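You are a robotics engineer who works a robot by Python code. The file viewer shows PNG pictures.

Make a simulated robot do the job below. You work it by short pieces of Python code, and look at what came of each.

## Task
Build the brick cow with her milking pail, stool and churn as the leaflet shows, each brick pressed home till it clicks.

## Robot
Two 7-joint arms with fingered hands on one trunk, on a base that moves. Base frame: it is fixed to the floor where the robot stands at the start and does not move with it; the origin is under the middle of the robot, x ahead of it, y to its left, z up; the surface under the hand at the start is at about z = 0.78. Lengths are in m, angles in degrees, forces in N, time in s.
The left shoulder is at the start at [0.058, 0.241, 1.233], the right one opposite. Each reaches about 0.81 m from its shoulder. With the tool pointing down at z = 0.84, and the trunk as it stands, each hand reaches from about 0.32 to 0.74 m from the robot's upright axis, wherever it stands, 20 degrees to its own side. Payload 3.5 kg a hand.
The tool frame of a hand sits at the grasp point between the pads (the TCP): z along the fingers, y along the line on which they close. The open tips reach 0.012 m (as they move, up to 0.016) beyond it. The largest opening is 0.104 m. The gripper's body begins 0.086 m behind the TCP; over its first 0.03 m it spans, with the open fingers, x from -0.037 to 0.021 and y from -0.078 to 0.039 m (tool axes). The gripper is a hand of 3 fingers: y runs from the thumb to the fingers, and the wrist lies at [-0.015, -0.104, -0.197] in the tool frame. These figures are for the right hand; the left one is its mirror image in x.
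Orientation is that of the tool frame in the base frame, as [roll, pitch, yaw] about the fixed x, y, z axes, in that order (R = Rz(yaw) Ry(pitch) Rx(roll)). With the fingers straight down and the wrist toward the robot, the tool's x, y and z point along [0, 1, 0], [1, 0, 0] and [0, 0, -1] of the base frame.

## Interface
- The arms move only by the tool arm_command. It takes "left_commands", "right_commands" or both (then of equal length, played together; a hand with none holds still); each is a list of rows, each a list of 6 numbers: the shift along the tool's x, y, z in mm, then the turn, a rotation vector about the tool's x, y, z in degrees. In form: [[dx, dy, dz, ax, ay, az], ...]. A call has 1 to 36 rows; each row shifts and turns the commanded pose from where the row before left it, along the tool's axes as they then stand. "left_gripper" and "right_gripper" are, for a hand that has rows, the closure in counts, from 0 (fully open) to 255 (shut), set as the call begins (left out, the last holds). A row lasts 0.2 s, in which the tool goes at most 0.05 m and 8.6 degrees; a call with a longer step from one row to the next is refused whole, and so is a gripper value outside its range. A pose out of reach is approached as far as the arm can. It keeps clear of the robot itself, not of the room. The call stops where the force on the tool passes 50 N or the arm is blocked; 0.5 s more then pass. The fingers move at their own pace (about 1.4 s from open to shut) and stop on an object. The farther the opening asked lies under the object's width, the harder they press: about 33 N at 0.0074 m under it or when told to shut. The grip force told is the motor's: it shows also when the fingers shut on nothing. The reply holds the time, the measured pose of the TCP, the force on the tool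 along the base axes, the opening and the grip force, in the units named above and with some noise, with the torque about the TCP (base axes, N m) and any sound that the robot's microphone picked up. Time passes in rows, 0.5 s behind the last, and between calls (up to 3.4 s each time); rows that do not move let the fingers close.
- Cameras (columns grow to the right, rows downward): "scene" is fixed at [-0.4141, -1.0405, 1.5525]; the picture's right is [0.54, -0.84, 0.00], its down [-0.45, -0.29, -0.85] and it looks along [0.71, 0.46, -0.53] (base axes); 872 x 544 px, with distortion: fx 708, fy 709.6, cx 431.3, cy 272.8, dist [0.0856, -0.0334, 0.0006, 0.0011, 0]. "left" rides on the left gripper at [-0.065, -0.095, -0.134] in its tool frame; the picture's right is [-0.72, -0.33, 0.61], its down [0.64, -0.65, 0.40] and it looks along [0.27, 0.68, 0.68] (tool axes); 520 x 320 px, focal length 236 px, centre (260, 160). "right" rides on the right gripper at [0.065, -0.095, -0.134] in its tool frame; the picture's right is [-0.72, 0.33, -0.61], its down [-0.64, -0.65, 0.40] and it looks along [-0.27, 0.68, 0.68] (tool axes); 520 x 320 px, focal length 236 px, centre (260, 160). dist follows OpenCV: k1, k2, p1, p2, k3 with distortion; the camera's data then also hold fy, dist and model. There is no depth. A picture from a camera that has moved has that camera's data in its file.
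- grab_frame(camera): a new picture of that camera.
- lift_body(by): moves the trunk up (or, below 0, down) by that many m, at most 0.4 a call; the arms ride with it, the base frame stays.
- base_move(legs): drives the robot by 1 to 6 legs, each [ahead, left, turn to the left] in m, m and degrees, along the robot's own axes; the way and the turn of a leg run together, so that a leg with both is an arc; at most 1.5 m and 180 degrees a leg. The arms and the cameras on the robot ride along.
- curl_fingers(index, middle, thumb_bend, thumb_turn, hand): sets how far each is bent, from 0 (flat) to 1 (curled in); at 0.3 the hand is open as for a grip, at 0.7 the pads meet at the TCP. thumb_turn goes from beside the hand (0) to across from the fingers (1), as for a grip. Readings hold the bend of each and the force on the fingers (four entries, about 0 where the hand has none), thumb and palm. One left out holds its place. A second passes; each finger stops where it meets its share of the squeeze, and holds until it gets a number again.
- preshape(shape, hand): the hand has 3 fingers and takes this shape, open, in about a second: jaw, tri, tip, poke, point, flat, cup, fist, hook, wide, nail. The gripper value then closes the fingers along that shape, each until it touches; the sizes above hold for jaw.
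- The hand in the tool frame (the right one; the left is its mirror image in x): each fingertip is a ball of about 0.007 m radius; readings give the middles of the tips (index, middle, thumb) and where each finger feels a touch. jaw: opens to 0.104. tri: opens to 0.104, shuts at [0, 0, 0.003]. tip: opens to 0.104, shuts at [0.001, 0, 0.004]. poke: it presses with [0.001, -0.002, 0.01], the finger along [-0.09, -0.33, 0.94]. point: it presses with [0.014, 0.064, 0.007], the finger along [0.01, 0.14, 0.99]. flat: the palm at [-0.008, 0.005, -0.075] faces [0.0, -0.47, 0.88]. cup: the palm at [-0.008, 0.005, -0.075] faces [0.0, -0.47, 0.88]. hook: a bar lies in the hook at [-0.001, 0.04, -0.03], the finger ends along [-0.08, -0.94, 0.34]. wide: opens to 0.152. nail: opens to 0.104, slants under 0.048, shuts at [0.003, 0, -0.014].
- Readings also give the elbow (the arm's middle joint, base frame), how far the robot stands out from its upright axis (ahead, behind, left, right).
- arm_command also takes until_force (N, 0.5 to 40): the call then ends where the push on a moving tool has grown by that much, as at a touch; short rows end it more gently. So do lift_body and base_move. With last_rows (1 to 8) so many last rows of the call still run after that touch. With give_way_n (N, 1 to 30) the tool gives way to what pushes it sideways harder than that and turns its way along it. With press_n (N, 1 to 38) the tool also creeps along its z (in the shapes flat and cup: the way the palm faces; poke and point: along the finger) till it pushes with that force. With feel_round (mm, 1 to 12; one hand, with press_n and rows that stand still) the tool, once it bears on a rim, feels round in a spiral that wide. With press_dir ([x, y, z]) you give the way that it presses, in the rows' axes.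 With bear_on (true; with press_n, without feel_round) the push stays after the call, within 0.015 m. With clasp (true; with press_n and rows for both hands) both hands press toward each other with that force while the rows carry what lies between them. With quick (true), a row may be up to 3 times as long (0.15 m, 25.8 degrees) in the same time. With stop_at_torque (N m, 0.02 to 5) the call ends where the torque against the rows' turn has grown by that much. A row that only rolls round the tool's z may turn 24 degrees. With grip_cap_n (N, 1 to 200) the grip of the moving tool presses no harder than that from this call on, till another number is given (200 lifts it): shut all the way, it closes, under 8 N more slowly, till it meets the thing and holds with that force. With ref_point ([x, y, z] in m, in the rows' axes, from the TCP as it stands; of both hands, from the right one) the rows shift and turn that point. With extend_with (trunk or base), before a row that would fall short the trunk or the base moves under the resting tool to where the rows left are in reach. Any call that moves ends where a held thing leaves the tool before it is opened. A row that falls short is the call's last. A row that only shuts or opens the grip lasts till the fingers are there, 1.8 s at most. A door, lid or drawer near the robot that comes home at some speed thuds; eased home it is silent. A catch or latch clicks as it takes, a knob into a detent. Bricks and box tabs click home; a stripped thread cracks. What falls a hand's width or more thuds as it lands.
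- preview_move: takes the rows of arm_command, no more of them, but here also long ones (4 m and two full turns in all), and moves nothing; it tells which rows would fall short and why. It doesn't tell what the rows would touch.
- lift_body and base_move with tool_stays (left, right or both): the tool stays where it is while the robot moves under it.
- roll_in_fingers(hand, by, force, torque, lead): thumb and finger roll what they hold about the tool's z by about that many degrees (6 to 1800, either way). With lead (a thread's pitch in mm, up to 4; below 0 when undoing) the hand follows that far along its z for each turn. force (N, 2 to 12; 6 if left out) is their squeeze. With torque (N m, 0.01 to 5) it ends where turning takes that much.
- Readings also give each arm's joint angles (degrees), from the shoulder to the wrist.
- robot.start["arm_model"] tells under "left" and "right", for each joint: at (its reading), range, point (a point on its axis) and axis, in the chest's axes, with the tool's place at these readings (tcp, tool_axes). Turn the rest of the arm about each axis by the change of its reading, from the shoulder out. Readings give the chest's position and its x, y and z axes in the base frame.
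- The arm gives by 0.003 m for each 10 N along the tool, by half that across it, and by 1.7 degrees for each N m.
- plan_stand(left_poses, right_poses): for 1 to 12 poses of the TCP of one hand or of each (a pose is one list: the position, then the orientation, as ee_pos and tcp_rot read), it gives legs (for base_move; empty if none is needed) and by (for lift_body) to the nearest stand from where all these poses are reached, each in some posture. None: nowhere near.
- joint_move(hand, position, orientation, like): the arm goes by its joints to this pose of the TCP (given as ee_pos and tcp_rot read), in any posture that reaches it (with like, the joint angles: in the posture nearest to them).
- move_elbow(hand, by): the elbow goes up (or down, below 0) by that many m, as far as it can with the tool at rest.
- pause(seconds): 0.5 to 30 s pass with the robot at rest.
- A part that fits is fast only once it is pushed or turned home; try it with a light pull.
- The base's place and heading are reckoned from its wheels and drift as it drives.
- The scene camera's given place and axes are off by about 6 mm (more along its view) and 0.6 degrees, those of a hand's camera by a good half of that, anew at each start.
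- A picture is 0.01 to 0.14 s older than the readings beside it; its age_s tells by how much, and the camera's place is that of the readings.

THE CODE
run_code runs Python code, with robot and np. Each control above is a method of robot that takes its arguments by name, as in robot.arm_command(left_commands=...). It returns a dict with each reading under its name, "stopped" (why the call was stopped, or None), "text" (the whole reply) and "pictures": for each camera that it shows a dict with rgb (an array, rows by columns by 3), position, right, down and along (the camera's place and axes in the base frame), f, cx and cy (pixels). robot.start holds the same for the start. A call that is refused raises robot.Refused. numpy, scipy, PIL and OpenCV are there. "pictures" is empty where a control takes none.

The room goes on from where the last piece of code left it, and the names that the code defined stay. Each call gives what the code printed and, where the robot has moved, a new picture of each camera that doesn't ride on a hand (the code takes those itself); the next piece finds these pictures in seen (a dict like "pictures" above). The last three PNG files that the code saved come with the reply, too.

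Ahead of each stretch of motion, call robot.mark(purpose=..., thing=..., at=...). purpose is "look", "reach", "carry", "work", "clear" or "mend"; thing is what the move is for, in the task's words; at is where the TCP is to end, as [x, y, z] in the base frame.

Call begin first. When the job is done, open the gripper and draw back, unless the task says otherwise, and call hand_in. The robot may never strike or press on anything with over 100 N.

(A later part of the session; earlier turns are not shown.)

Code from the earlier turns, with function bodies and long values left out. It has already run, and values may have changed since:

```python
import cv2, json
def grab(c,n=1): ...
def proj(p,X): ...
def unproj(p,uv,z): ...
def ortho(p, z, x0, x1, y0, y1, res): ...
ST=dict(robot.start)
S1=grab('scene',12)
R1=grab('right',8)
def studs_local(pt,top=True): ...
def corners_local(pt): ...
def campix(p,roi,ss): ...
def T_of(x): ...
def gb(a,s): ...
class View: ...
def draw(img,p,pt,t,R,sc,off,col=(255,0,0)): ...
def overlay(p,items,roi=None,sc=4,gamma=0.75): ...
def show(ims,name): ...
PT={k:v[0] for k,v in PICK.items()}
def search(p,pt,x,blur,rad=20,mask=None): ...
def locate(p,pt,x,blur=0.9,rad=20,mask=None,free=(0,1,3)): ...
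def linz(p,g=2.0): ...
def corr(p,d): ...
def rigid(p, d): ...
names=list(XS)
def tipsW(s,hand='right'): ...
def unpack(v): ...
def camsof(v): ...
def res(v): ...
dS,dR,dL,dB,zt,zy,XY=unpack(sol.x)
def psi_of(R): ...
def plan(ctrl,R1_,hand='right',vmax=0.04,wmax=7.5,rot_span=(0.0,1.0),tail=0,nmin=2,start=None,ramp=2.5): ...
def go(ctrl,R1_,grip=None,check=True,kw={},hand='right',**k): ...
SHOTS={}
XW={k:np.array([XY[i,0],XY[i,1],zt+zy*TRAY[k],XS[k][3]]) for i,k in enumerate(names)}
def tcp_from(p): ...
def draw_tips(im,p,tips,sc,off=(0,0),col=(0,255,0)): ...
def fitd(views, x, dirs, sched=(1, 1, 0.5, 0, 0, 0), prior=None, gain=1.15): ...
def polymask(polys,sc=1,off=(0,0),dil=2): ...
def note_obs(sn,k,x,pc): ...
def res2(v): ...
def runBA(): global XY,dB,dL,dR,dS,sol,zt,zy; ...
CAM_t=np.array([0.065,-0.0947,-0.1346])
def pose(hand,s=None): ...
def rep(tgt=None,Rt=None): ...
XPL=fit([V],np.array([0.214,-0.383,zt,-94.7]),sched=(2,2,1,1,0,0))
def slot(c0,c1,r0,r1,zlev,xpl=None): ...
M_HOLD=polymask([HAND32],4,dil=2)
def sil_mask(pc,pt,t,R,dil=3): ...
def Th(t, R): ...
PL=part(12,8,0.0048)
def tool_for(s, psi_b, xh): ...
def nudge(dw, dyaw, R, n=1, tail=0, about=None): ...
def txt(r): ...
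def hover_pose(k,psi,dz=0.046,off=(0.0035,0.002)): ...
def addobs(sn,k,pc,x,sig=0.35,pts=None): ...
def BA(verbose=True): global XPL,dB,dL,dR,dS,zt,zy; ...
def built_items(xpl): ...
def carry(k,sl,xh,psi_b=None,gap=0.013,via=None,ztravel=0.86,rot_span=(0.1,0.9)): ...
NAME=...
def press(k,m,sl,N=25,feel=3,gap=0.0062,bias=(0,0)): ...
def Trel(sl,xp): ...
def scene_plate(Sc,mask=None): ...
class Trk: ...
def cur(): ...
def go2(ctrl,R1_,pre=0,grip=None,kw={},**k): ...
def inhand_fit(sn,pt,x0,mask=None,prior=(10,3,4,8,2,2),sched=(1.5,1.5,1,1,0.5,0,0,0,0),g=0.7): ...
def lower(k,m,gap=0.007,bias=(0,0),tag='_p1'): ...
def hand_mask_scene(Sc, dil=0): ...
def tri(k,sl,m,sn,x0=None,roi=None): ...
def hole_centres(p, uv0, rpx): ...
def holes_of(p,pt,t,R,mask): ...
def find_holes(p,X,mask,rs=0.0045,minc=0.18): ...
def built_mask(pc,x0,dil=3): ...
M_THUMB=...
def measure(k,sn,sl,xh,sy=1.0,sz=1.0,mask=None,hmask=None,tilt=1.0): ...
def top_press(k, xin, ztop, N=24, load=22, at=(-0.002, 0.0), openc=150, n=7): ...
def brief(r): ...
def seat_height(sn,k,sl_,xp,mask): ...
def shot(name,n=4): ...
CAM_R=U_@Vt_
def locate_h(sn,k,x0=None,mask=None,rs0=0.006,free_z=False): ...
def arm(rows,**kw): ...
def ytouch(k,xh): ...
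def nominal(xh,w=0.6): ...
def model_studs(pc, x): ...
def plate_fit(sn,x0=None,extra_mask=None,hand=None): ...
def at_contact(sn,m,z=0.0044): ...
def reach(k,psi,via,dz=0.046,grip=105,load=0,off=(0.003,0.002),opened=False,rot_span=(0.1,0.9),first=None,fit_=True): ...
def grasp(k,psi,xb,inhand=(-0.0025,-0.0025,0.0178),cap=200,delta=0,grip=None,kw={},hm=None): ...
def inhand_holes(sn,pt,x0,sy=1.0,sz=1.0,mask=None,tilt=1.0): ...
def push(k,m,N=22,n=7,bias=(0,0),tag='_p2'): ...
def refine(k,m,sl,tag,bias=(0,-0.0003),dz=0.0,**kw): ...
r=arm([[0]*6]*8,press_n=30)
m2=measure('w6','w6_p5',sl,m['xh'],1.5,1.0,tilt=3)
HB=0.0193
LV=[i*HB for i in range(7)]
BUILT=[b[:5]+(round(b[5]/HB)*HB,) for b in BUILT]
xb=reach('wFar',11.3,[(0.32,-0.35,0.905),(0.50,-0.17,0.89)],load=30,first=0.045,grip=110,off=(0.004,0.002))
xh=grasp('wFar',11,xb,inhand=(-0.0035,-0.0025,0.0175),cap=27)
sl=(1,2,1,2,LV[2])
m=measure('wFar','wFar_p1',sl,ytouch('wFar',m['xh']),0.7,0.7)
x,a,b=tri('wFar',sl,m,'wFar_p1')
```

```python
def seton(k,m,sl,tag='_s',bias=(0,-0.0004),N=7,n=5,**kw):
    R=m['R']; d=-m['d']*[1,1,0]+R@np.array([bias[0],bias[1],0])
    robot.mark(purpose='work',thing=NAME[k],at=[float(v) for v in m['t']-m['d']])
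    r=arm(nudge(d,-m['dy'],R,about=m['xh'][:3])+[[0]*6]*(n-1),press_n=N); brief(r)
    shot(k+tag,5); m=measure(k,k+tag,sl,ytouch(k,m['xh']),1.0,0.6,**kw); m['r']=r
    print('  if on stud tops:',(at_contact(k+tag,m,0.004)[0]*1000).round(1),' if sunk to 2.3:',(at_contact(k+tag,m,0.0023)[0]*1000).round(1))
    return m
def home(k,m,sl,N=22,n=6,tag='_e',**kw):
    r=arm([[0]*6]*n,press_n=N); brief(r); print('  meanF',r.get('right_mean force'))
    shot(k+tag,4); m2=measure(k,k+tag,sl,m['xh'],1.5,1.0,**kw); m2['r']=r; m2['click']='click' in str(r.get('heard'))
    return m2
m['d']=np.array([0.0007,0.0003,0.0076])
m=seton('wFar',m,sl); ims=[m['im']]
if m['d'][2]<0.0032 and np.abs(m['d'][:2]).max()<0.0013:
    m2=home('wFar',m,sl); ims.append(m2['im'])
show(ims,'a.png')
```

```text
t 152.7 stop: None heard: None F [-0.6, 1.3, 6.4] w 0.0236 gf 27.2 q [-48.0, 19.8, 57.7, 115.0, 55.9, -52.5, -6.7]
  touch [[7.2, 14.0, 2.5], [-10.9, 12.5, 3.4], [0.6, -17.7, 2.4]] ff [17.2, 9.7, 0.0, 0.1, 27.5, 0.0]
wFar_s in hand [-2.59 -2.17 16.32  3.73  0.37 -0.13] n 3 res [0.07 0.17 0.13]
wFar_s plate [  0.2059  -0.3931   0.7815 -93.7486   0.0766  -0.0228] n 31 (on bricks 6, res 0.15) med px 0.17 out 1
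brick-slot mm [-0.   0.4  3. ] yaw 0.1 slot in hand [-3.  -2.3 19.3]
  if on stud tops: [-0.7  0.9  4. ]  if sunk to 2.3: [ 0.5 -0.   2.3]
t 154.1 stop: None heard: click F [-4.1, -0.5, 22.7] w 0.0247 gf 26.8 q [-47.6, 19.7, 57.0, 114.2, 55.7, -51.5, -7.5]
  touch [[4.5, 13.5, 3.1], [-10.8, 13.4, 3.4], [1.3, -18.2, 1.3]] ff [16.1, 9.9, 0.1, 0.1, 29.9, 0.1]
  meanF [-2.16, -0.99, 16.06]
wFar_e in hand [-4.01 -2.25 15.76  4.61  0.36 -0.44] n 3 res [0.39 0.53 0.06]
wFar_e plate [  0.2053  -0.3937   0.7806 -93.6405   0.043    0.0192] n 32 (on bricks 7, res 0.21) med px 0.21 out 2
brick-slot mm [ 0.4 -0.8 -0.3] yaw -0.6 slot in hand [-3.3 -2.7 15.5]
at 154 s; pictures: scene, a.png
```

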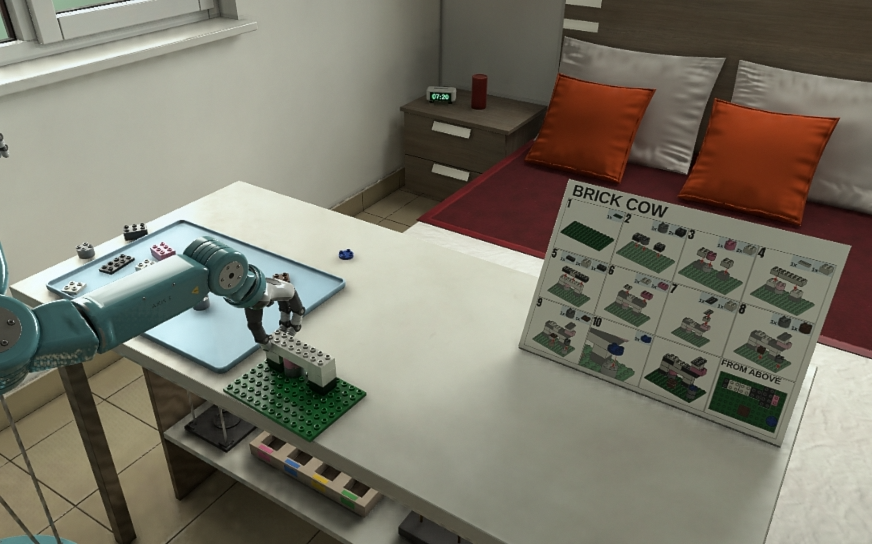

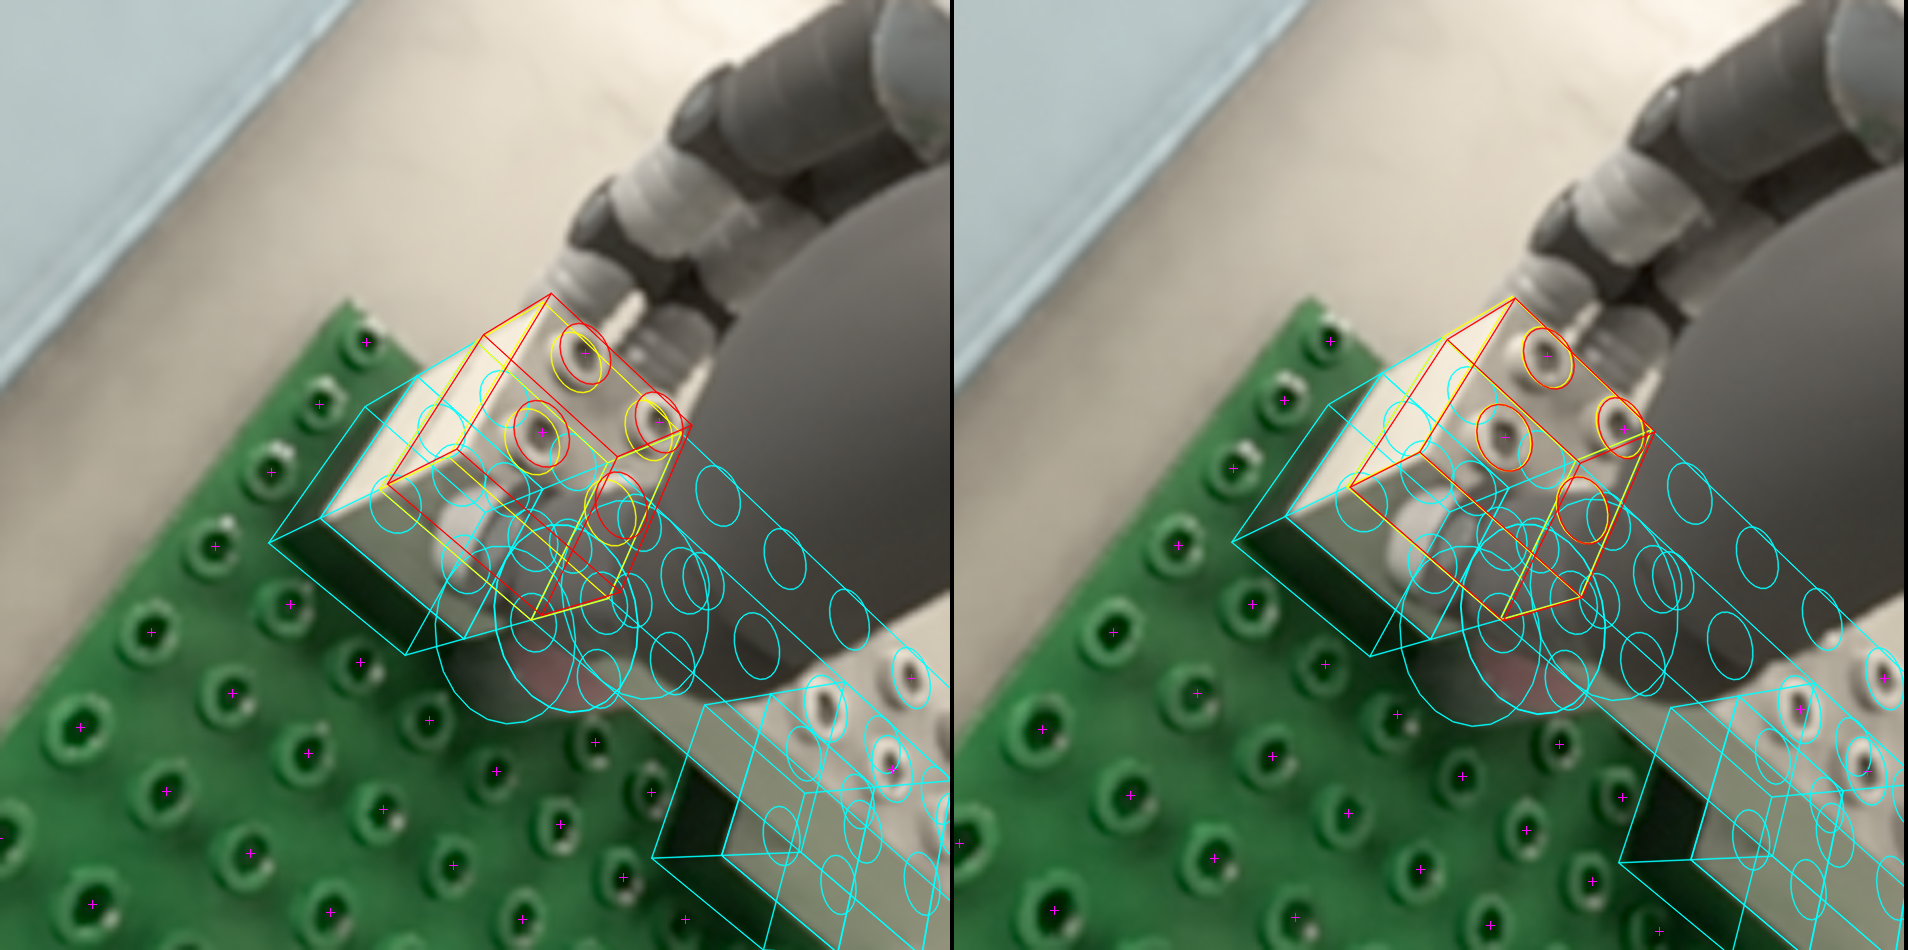

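```python
BUILT.append(('wFar',)+sl); XPL[[0,1,3]]=m2['xp'][[0,1,3]]
def topmap(p,z,box,res=0.0004,ks=None):
    x0,x1,y0,y1=box; O=np.ascontiguousarray(np.clip(ortho(p,z,x0,x1,y0,y1,res),0,255).astype(np.uint8))
    px=lambda X: np.int32(np.c_[(y1-X[:,1])/res,(x1-X[:,0])/res])
    for x in np.arange(np.ceil(x0*50)/50,x1,0.02): v=int((x1-x)/res); cv2.line(O,(0,v),(12,v),(255,0,0),1); cv2.putText(O,'%.2f'%x,(14,v+4),0,0.4,(255,0,0))
    for y in np.arange(np.ceil(y0*50)/50,y1,0.02): u=int((y1-y)/res); cv2.line(O,(u,0),(u,12),(255,0,0),1); cv2.putText(O,'%.2f'%y,(u-14,24),0,0.4,(255,0,0))
    done=[b[0] for b in BUILT]
    for k in names:
        if k in done: continue
        t,R=T_of(XW[k]); an=np.linspace(0,2*np.pi,24); c=np.c_[np.cos(an),np.sin(an),0*an]*0.016 if PT[k]['rnd'] else corners_local(PT[k])[:4]
        cv2.polylines(O,[px(c@R.T+t)],True,(255,0,0),1,cv2.LINE_AA)
    return O
box=(0.13,0.47,-0.06,0.31)
show([topmap(corr(S1,dS),0.7935,box),topmap(corr(R1,dR),0.7935,box)],'a.png')
for k in names:
    if k not in [b[0] for b in BUILT]: print(k,XW[k])
```

```text
blk3 [  0.4139   0.2491   0.7803 144.6017]
g3 [ 0.3035  0.2642  0.7803 -0.8767]
blkP [0.3039 0.1668 0.7856 8.7468]
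pink3 [ 0.378   0.1169  0.7856 75.565 ]
wLeft [0.319  0.0917 0.7856 4.9603]
blk4 [  0.3965   0.048    0.7856 169.9464]
wP [ 0.2026  0.1578  0.7856 19.9783]
brR [ 0.1918  0.051   0.7856 -1.0356]
wHid [ 0.2005 -0.0032  0.7856 -0.8411]
g2 [ 0.2926 -0.0864  0.7856 18.6278]
brP [ 0.4382 -0.1511  0.7856 48.6579]
blue [ 0.5896 -0.1943  0.7803 57.9606]
at 154 s; pictures: a.png
```

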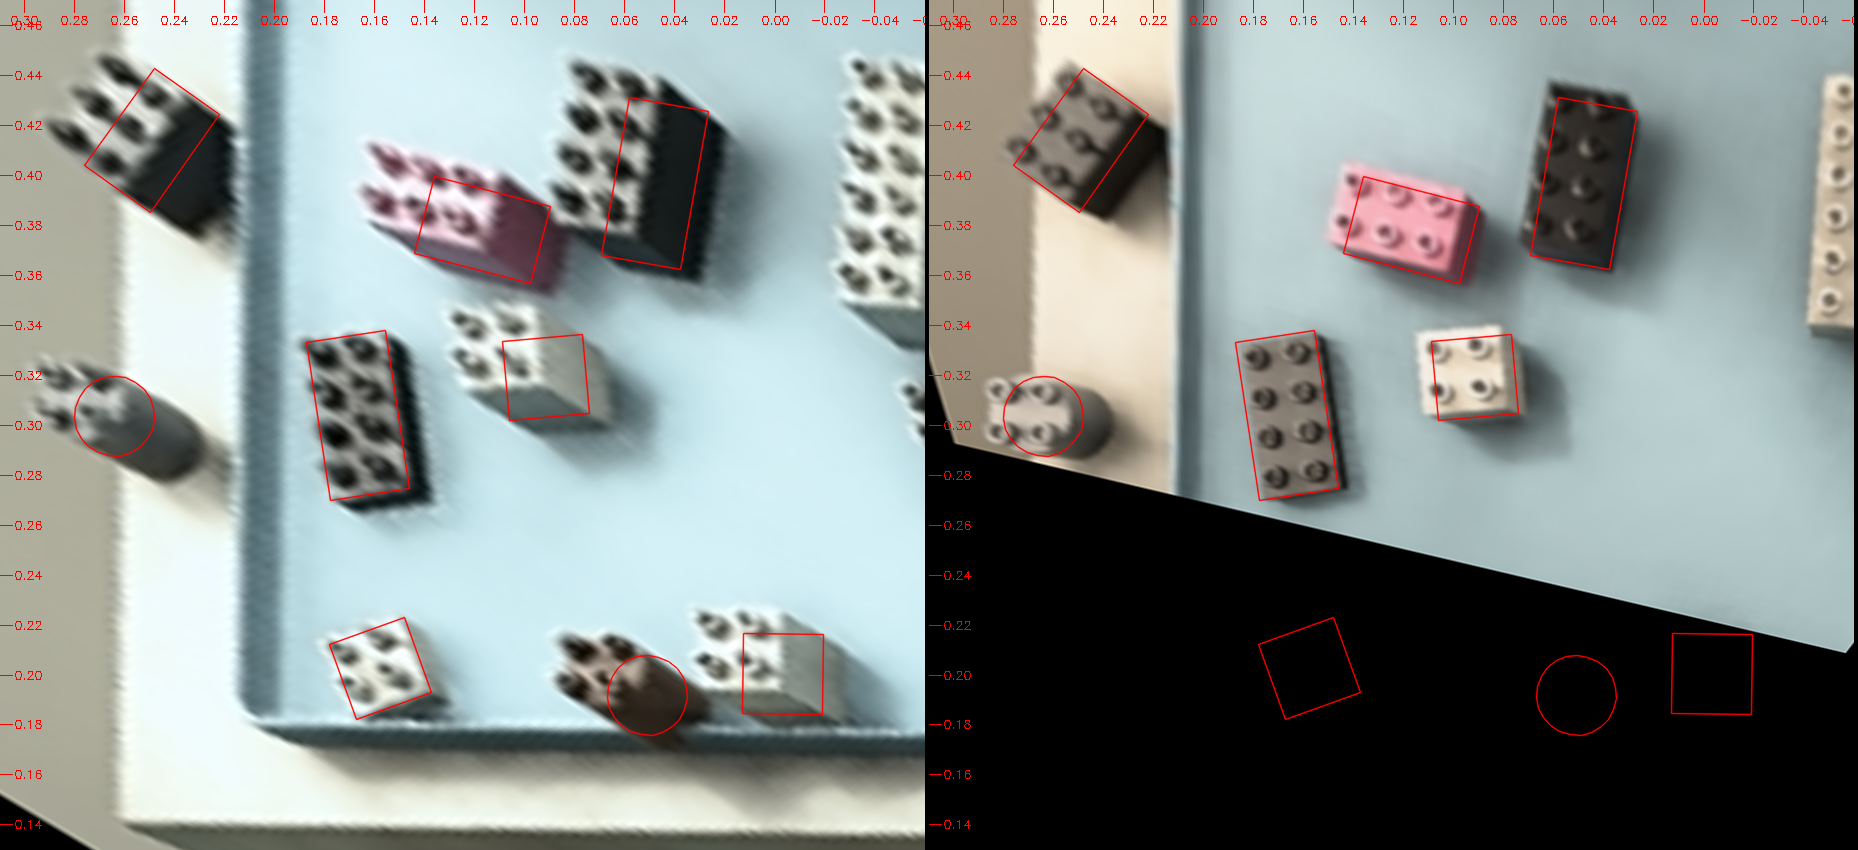

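```python
Sc=corr(grab('scene',6),dS)
O=topmap(Sc,0.7805,(0.10,0.30,-0.54,-0.22),res=0.00025)
t,R=T_of(XPL); c=corners_local(PL)[:4]@R.T+t; print(c)
cv2.polylines(O,[np.int32(np.c_[(-0.22-c[:,1])/0.00025,(0.30-c[:,0])/0.00025])],True,(255,0,0),1,cv2.LINE_AA)
show(O,'a.png')
```

```text
[[ 0.2631 -0.4935  0.7807]
 [ 0.1353 -0.4854  0.7807]
 [ 0.1475 -0.2938  0.7807]
 [ 0.2753 -0.3019  0.7807]]
at 154 s; pictures: a.png
```

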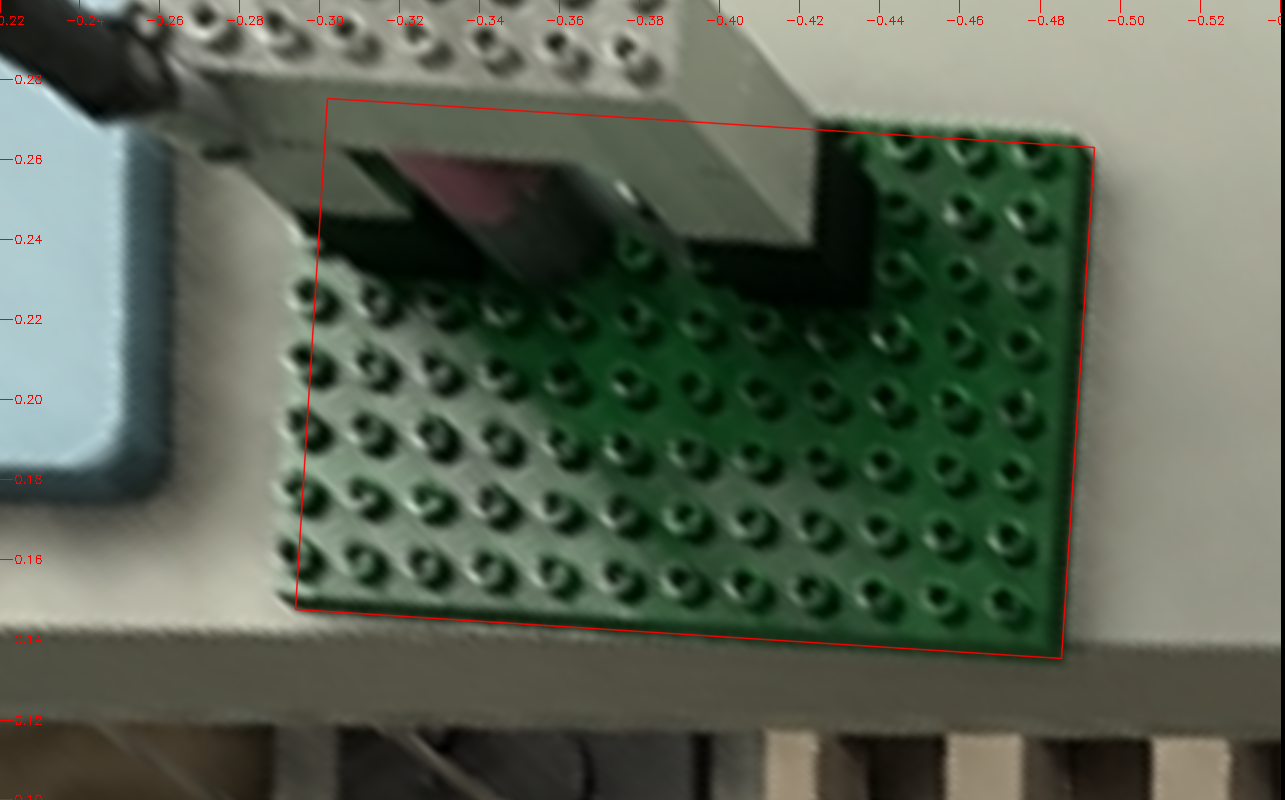

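```python
t,R=cur()
robot.mark(purpose='mend',thing='green plate',at=[float(t[0]+0.008),float(t[1]),float(t[2])])
r=arm(nudge([0.002,0,0.011],0,R)+nudge([0.0035,0,0.0015],0,R)+nudge([0.0035,0,0],0,R)); brief(r)
shot('wFar_m',3); xp=plate_fit('wFar_m',x0=np.r_[XPL+[0.007,0,0,0],0,0]); XPL[[0,1,3]]=xp[[0,1,3]]
def reach(k,psi,via,dz=0.046,grip=105,load=0,off=(0.003,0.002),opened=False,rot_span=(0.1,0.9),first=None,fwd=0.0015):
    tgt,Rg=hover_pose(k,psi,dz,off)
    t,R=cur(); u=0.00058*load
    robot.mark(purpose='clear',thing=NAME[BUILT[-1][0]],at=[float(t[0]),float(t[1]),float(t[2]+0.03)])
    f=fwd*load/22
    if not opened: r=arm(nudge([f*0.6,0,0.45*u],0,R)+nudge([f*0.4,0,0.45*u],0,R)+nudge([0,0,0.1*u+0.005],0,R),right_gripper=min(grip,120)); brief(r)
    else: r=arm(nudge([f,0,u],0,R)+[[0,0,-8,0,0,0]])
    robot.mark(purpose='reach',thing=NAME[k],at=[float(tgt[0]),float(tgt[1]),float(tgt[2]-dz)])
    t,R=cur()
    r=go2([(t[0],t[1],t[2]+(0.04 if first is None else first))]+list(via)+[(tgt[0],tgt[1],tgt[2]+0.025),tgt],Rg,grip=grip,tail=1,rot_span=rot_span); brief(r); rep(tgt,Rg)
    shot(k+'_h'); x=locate_h(k+'_h',k); locate_h(k+'_h',k,free_z=True)
    show(overlay(corr(SHOTS[k+'_h'],dR),[(PT[k],x)],(80,90,340,320),4),'a.png')
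    return x
xb=reach('blk3',54.6,[(0.34,-0.25,0.91),(0.44,0.02,0.89),(0.42,0.20,0.885)],load=max(0,r['right_contact_force'][2]),first=0.045,grip=145,off=(0.0025,0.002))
```

```text
t 155.2 stop: None heard: None F [-0.9, -0.3, -0.1] w 0.0245 gf 27.4 q [-46.9, 21.2, 57.0, 113.8, 55.5, -52.7, -6.2]
  touch [[4.7, 14.7, 3.1], [-11.1, 12.2, 3.9], [1.0, -17.1, 1.8]] ff [15.2, 9.2, 0.0, 0.0, 24.8, 0.0]
wFar_m plate [  0.2146  -0.3937   0.7805 -93.8467   0.18    -0.0394] n 33 (on bricks 8, res 0.15) med px 0.19 out 1
t 157.2 stop: None heard: None F [0.1, -0.2, -0.1] w 0.054 gf 0.1 q [-47.3, 21.3, 57.7, 114.5, 55.8, -53.3, -5.8]
  rows 20 dev [[-2.0, 0.1, 1.3], [-1.5, 0.8, 2.7]]
t 161.7 stop: None heard: None F [0.4, 1.3, 0.7] w 0.0442 gf 0.0 q [41.9, 20.2, -32.7, 78.5, 33.4, -63.3, 1.3]
tcp [0.4114 0.2526 0.8464] psi 54.70 tilt [0.15 0.23] err mm [-1.6  0.4  1.9] rot err [ 0.23 -0.15  0.1 ]
blk3_h blk3 [  0.415    0.2476   0.7803 145.4398] d [ 1.1 -1.5 -0.   0.8] n 5 res [0.34 0.28 1.63 0.33 0.02]
blk3_h blk3 [  0.4158   0.2479   0.7789 145.3647] d [ 1.9 -1.2 -1.4  0.8] n 5 res [0.44 0.21 1.51 0.25 0.08]
at 162 s; pictures: scene, a.png
```

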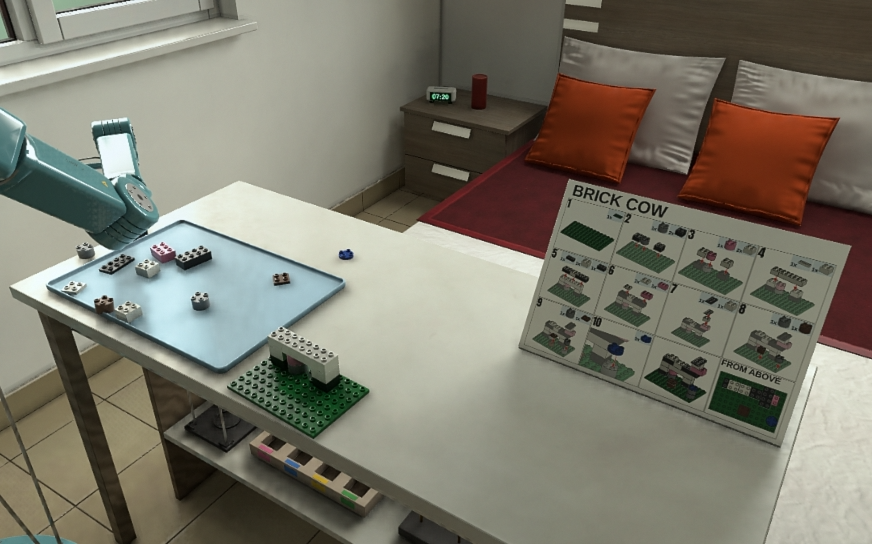

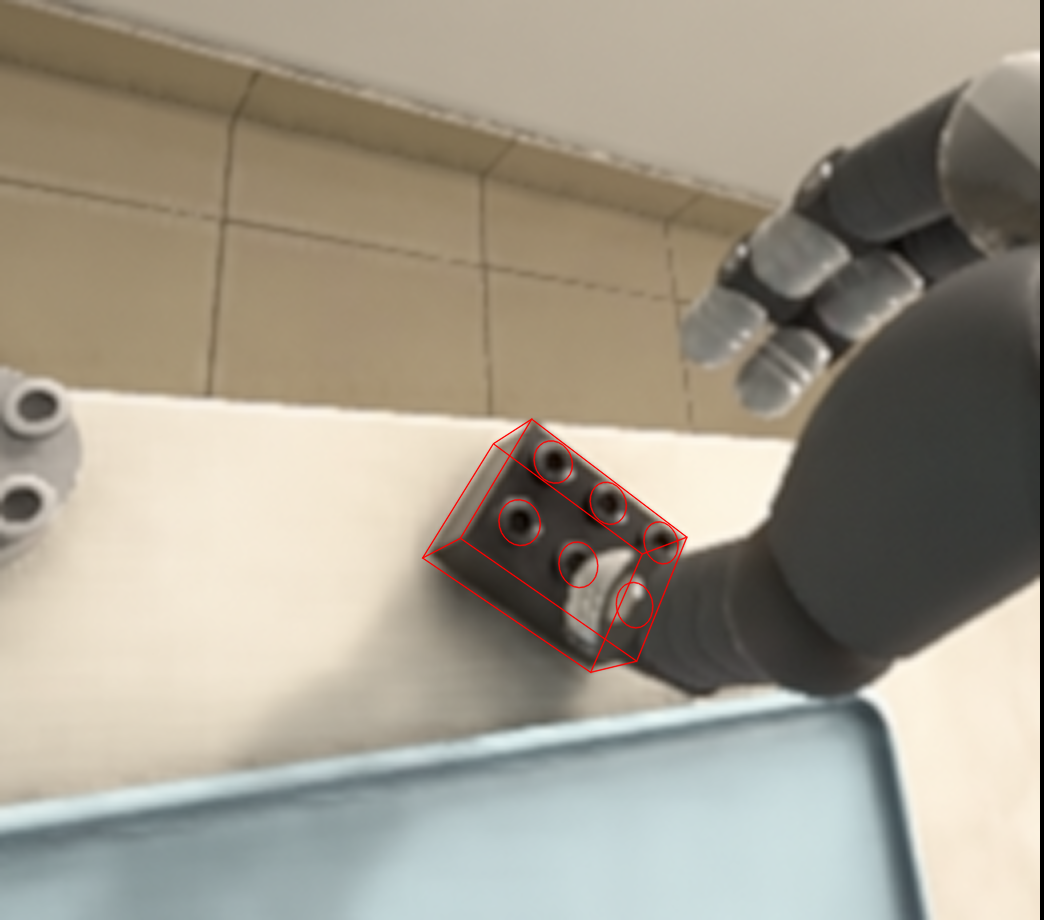

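```python
print(unproj(corr(SHOTS['blk3_h'],dR),[[560/4+80,738/4+90],[400/4+80,762/4+90]],0.7935))
xh=grasp('blk3',55,xb,inhand=(-0.0025,-0.002,0.018),cap=30)
sl=(1,3,1,2,LV[3])
carry('blk3',sl,nominal(xh,0.3),gap=0.017,via=[(0.43,0.18,0.875),(0.44,-0.02,0.895),(0.32,-0.30,0.915)])
m=measure('blk3','blk3_p0',sl,ytouch('blk3',xh),0.7,0.7,tilt=2); im0=m['im']
assert np.abs(m['d'][:2]).max()<0.008 and abs(m['dy'])<12 and inhand_holes.ok
XPL[[0,1,3]]=m['xp'][[0,1,3]]
lower('blk3',m,gap=0.0088,bias=(0.0,-0.001))
m=measure('blk3','blk3_p1',sl,ytouch('blk3',m['xh']),0.7,0.7,tilt=2)
x,a,b=tri('blk3',sl,m,'blk3_p1'); show([m['im'],a],'a.png')
```

```text
[[0.4094 0.2079 0.7935]
 [0.3759 0.2085 0.7935]]
  rows 5 dev [[0.2, -0.8, -0.8], [-0.0, 0.2, 0.3]]
t 162.9 stop: None heard: None F [-0.1, -0.3, -1.2] w 0.0442 gf 0.0 q [40.7, 18.5, -33.5, 69.9, 34.2, -55.6, -3.2]
tcp [0.4141 0.2505 0.7982] psi 55.35 tilt [-0.18 -0.02] err mm [ 0.  -0.2 -0.1] rot err [-0.02  0.18 -0.09]
t 164.4 stop: None heard: None F [-0.7, 0.1, 0.6] w 0.0232 gf 29.4 q [40.7, 18.5, -33.4, 69.9, 34.2, -55.7, -3.2]
  touch [[8.0, 14.4, 3.9], [-10.4, 15.6, 3.9], [-0.3, -16.1, 3.4]] ff [17.6, 10.8, 0.0, 0.0, 28.5, 0.0]
  expected in-hand y,z -1.0 17.9 dev [[0.2, -0.8, -0.5], [0.0, 0.2, 0.7]]
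blk3_g1 in hand [-1.6  -0.63 17.96 -2.43  0.25  0.67] n 4 res [0.22 0.27 0.15 0.23]
  rows 21 dev [[1.6, 1.0, -1.6], [1.1, 2.1, -1.8]]
t 169.1 stop: None heard: None F [-0.4, 0.5, -0.1] w 0.0217 gf 30.5 q [-49.4, 22.2, 61.6, 118.3, 53.4, -57.2, 4.2]
  touch [[6.3, 16.5, 4.2], [-10.0, 14.4, 3.7], [3.4, -15.7, 2.8]] ff [22.3, 6.0, 0.1, 0.0, 28.4, 0.0]
tcp [ 0.2523 -0.337   0.8768] psi -6.02 tilt [0.01 0.1 ] err mm [ 1.2  1.4 -1.6] rot err [ 0.1  -0.01 -0.02]
blk3_p0 in hand [ 0.53 -0.77 18.63  3.94  1.02 -0.63] n 4 res [0.13 0.75 0.33 0.09]
blk3_p0 plate [  0.2141  -0.3926   0.7811 -93.8092   0.1046   0.0029] n 35 (on bricks 3, res 0.18) med px 0.2 out 0
brick-slot mm [ 1.7  2.3 14.3] yaw -6.1 slot in hand [-2.1 -2.5 32.9]
t 170.0 stop: None heard: None F [-0.3, 0.1, 0.0] w 0.0222 gf 30.4 q [-48.3, 21.6, 62.8, 115.5, 59.6, -57.3, -7.1]
  touch [[4.7, 17.1, 3.9], [-10.2, 14.8, 2.6], [2.4, -14.1, 3.9]] ff [22.0, 7.9, 0.0, 0.1, 29.8, 0.0]
  dev [[-0.5, -1.4, 0.8], [-0.7, -1.9, 0.8]]
blk3_p1 in hand [-0.55  0.07 18.8   6.65  0.89  1.91] n 3 res [0.09 0.75 0.41]
blk3_p1 plate [  0.2148  -0.3925   0.7803 -93.7826   0.1141   0.0636] n 37 (on bricks 3, res 0.16) med px 0.18 out 0
brick-slot mm [-1.1 -1.1  9.8] yaw -2.8 slot in hand [ 1.1  0.9 28.6]
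scene plate [  0.2132  -0.3937   0.7807 -94.0995] 0.77
tri (plate axes: x right, y away) [ 2.4 -2.2 10.7 -4.5 -1.2  0.9] 0.84 0.65
at 170 s; pictures: scene, a.png
```

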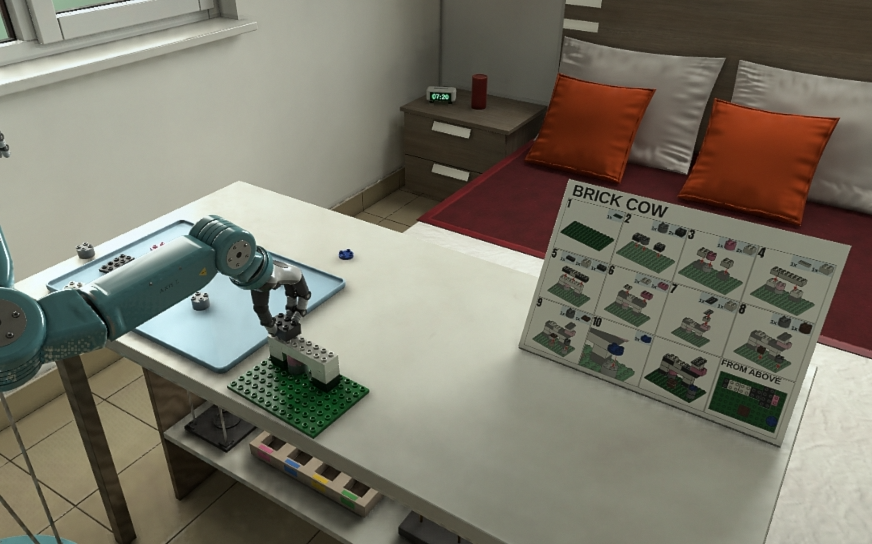

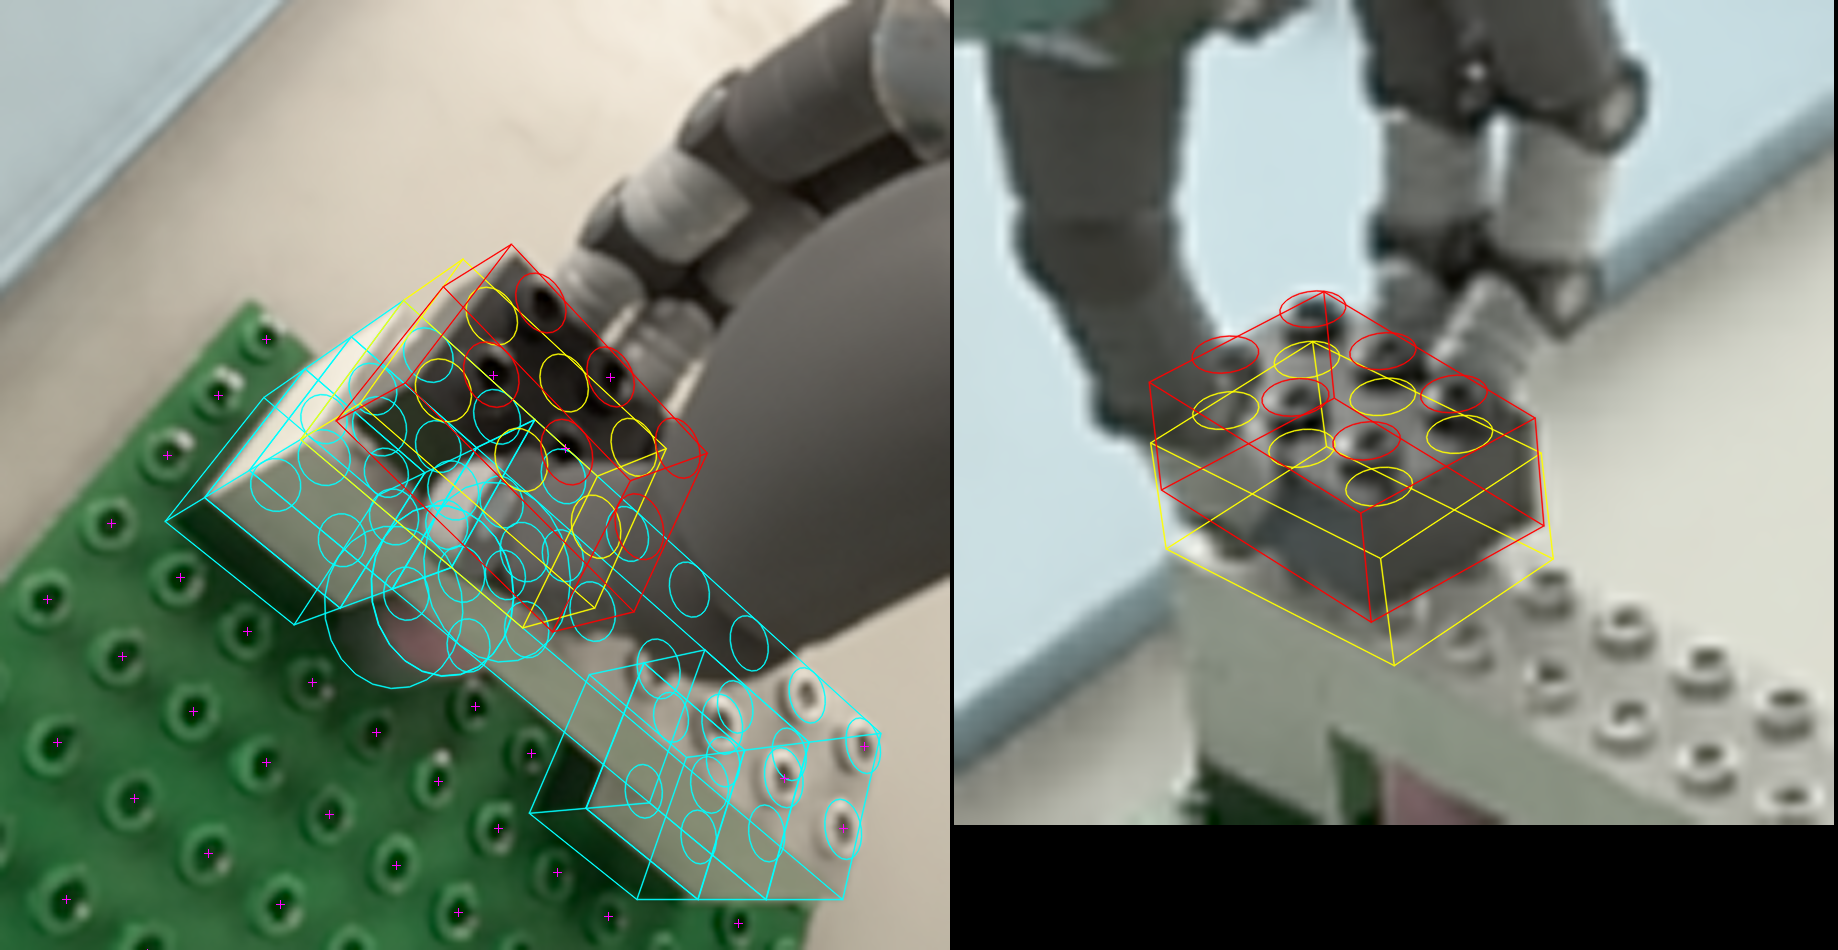

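```python
shot('blk3_p1',12); p=SHOTS['blk3_p1']; pc=corr(p,dR); t,R=tcp_from(p); f=Th(t,R)
tb,Rb=f(m['xh']); X=studs_local(PT['blk3'])@Rb.T+tb
h=find_holes(pc,X,None,0.003,0.05); print((h-proj(pc,X)).round(1)); print(h.round(1))
show([overlay(corr(SHOTS['blk3_p0'],dR),[],(200,160,300,250),9,gamma=0.45),overlay(pc,[],(200,160,300,250),9,gamma=0.45)],'a.png')
```

```text
[[ nan  nan]
 [ nan  nan]
 [-0.1  0.1]
 [-0.2 -0.7]
 [ 1.   1.2]
 [ 0.3  0.2]]
[[  nan   nan]
 [  nan   nan]
 [261.6 194.9]
 [252.7 209.1]
 [248.8 181.3]
 [238.2 194.6]]
at 170 s; pictures: a.png
```

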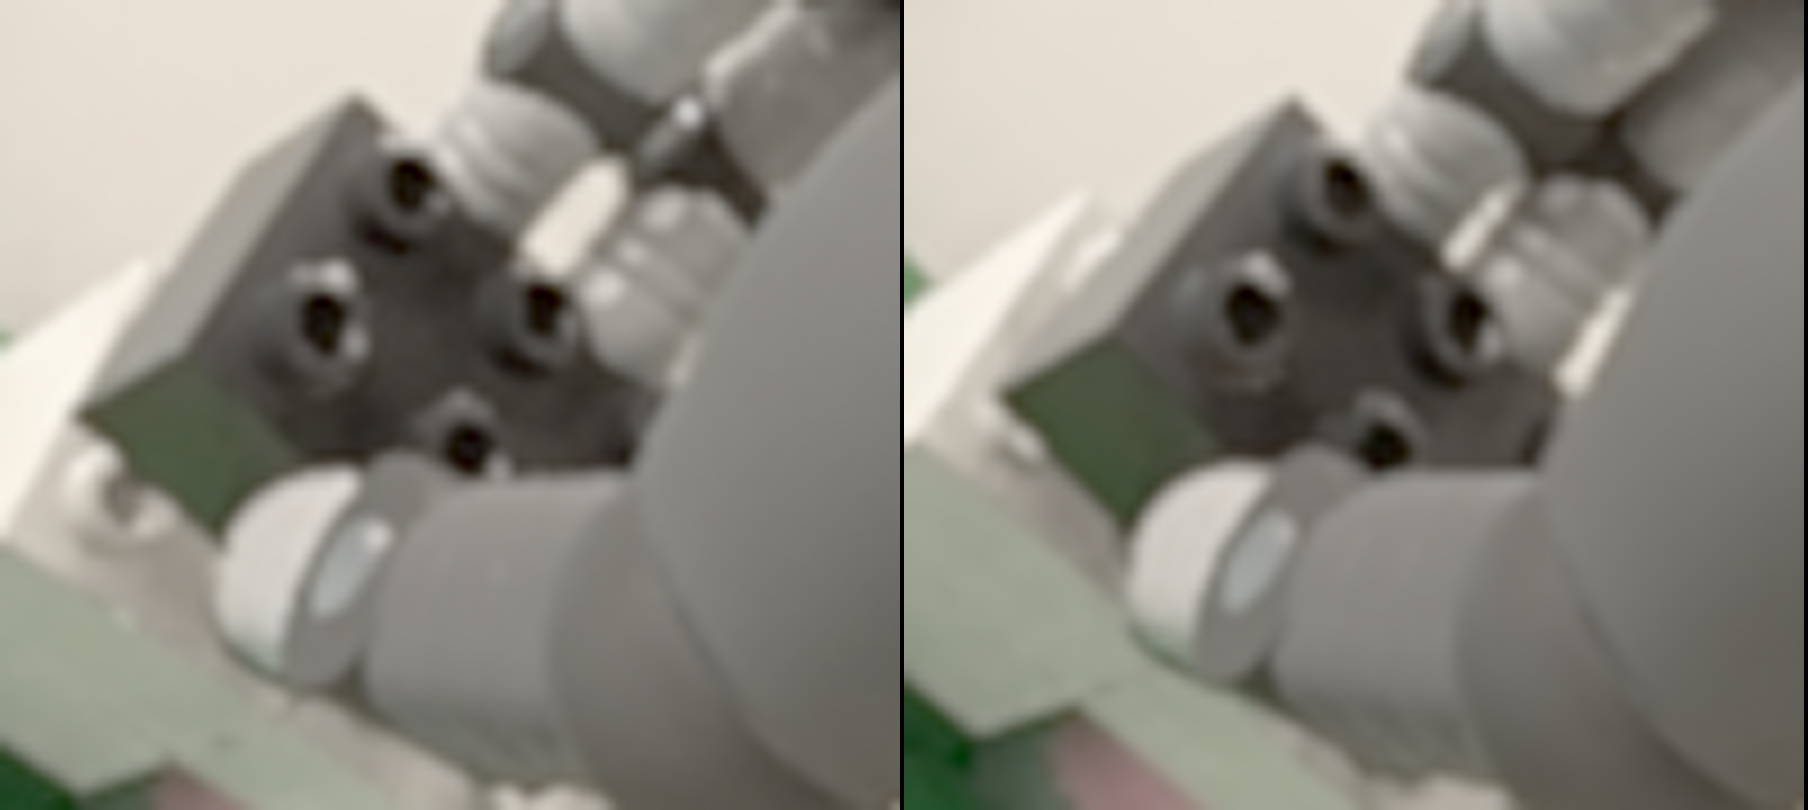

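```python
_fh=find_holes
def find_holes(p,X,mask,rs=0.0045,minc=0.18):
    if minc<=0.12:   # held or loose bricks: lift the dark tones
        q=dict(p); g=p['rgb'].astype(np.float32).mean(2); q['rgb']=(40*np.log1p(g/6.0))[:,:,None]; return _fh(q,X,mask,rs,0.025)
    return _fh(p,X,mask,rs,minc)
print(find_holes(pc,X,None,0.003,0.12).round(1))
m=measure('blk3','blk3_p1',sl,np.r_[ytouch('blk3',m['xh'])[:2],0.018,7,0,0],0.7,0.7,tilt=2)
x,a,b=tri('blk3',sl,m,'blk3_p1'); show([m['im'],a],'a.png')
```

```text
[[  nan   nan]
 [  nan   nan]
 [261.8 194.8]
 [252.7 209.2]
 [248.6 180.8]
 [238.1 194.4]]
blk3_p1 in hand [-0.52  0.13 18.53  6.76  0.41  1.53] n 3 res [0.13 0.57 0.38]
blk3_p1 plate [  0.2148  -0.3926   0.7803 -93.7786   0.1245   0.0609] n 37 (on bricks 3, res 0.15) med px 0.18 out 0
brick-slot mm [-0.9 -1.2 10. ] yaw -2.9 slot in hand [ 1.1  0.9 28.6]
scene plate [  0.2132  -0.3937   0.7807 -94.0985] 0.77
tri (plate axes: x right, y away) [ 2.3 -2.2 10.7 -4.5 -1.5  0.9] 0.84 0.65
at 170 s; pictures: a.png
```

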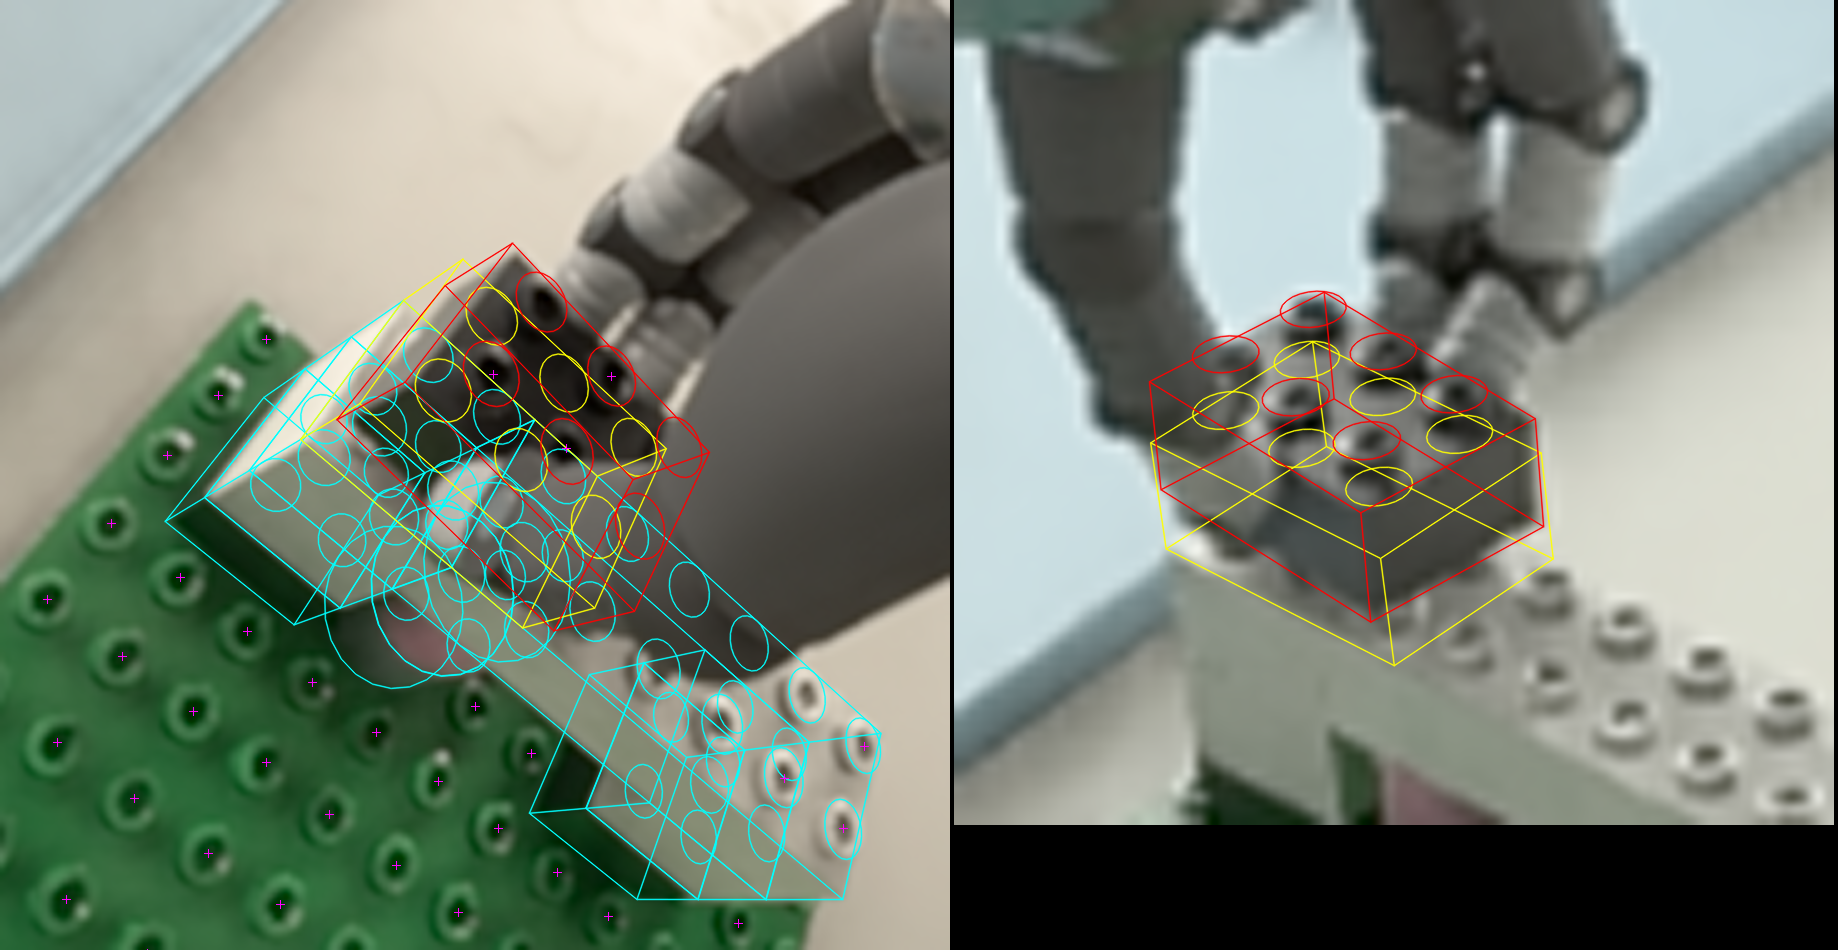

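```python
def thumb_mask():
    # shift the thumb outline by where the thumb tip now is
    tip=np.array(ST['right_fingertips'][2]); q=dict(position=CAM_t,right=CAM_R[0],down=CAM_R[1],along=CAM_R[2],f=236.3,cx=260.,cy=160.)
    d=proj(q,tip)[0]-proj(q,[-0.002,-0.022,0.0027])[0]
    return cv2.warpAffine(M_THUMB.astype(np.uint8),np.float32([[1,0,d[0]*0.8],[0,1,d[1]*0.8]]),(520,320),flags=cv2.INTER_NEAREST)>0
tm=thumb_mask()|M_THUMB
m=measure('blk3','blk3_p1',sl,np.r_[ytouch('blk3',m['xh'])[:2],0.018,7,0,0],0.7,0.7,tilt=2,hmask=tm)
p=SHOTS['blk3_p1']; pc=corr(p,dR); t,R=tcp_from(p); f=Th(t,R)
x2,im=inhand_fit('blk3_p1',PT['blk3'],m['xh'],mask=cv2.dilate(tm.astype(np.uint8),np.ones((5,5),np.uint8))>0|M_HOLD,prior=(10,3,3,8,5,5))
show([overlay(pc,[(PT['blk3'],f(m['xh']))],(200,160,300,250),9,gamma=0.45),overlay(pc,[(PT['blk3'],f(x2))],(200,160,300,250),9,gamma=0.45)],'a.png')
```

```text
blk3_p1 in hand [-0.52  0.14 18.54  6.76  0.4   1.53] n 3 res [0.13 0.57 0.37]
blk3_p1 plate [  0.2148  -0.3926   0.7803 -93.7786   0.1245   0.0609] n 37 (on bricks 3, res 0.15) med px 0.18 out 0
brick-slot mm [-0.9 -1.2 10. ] yaw -2.9 slot in hand [ 1.1  0.9 28.6]
blk3_p1 in hand [-1.9  0.1 18.6  8.8  0.5  0. ] q 0.53
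at 170 s; pictures: a.png
```

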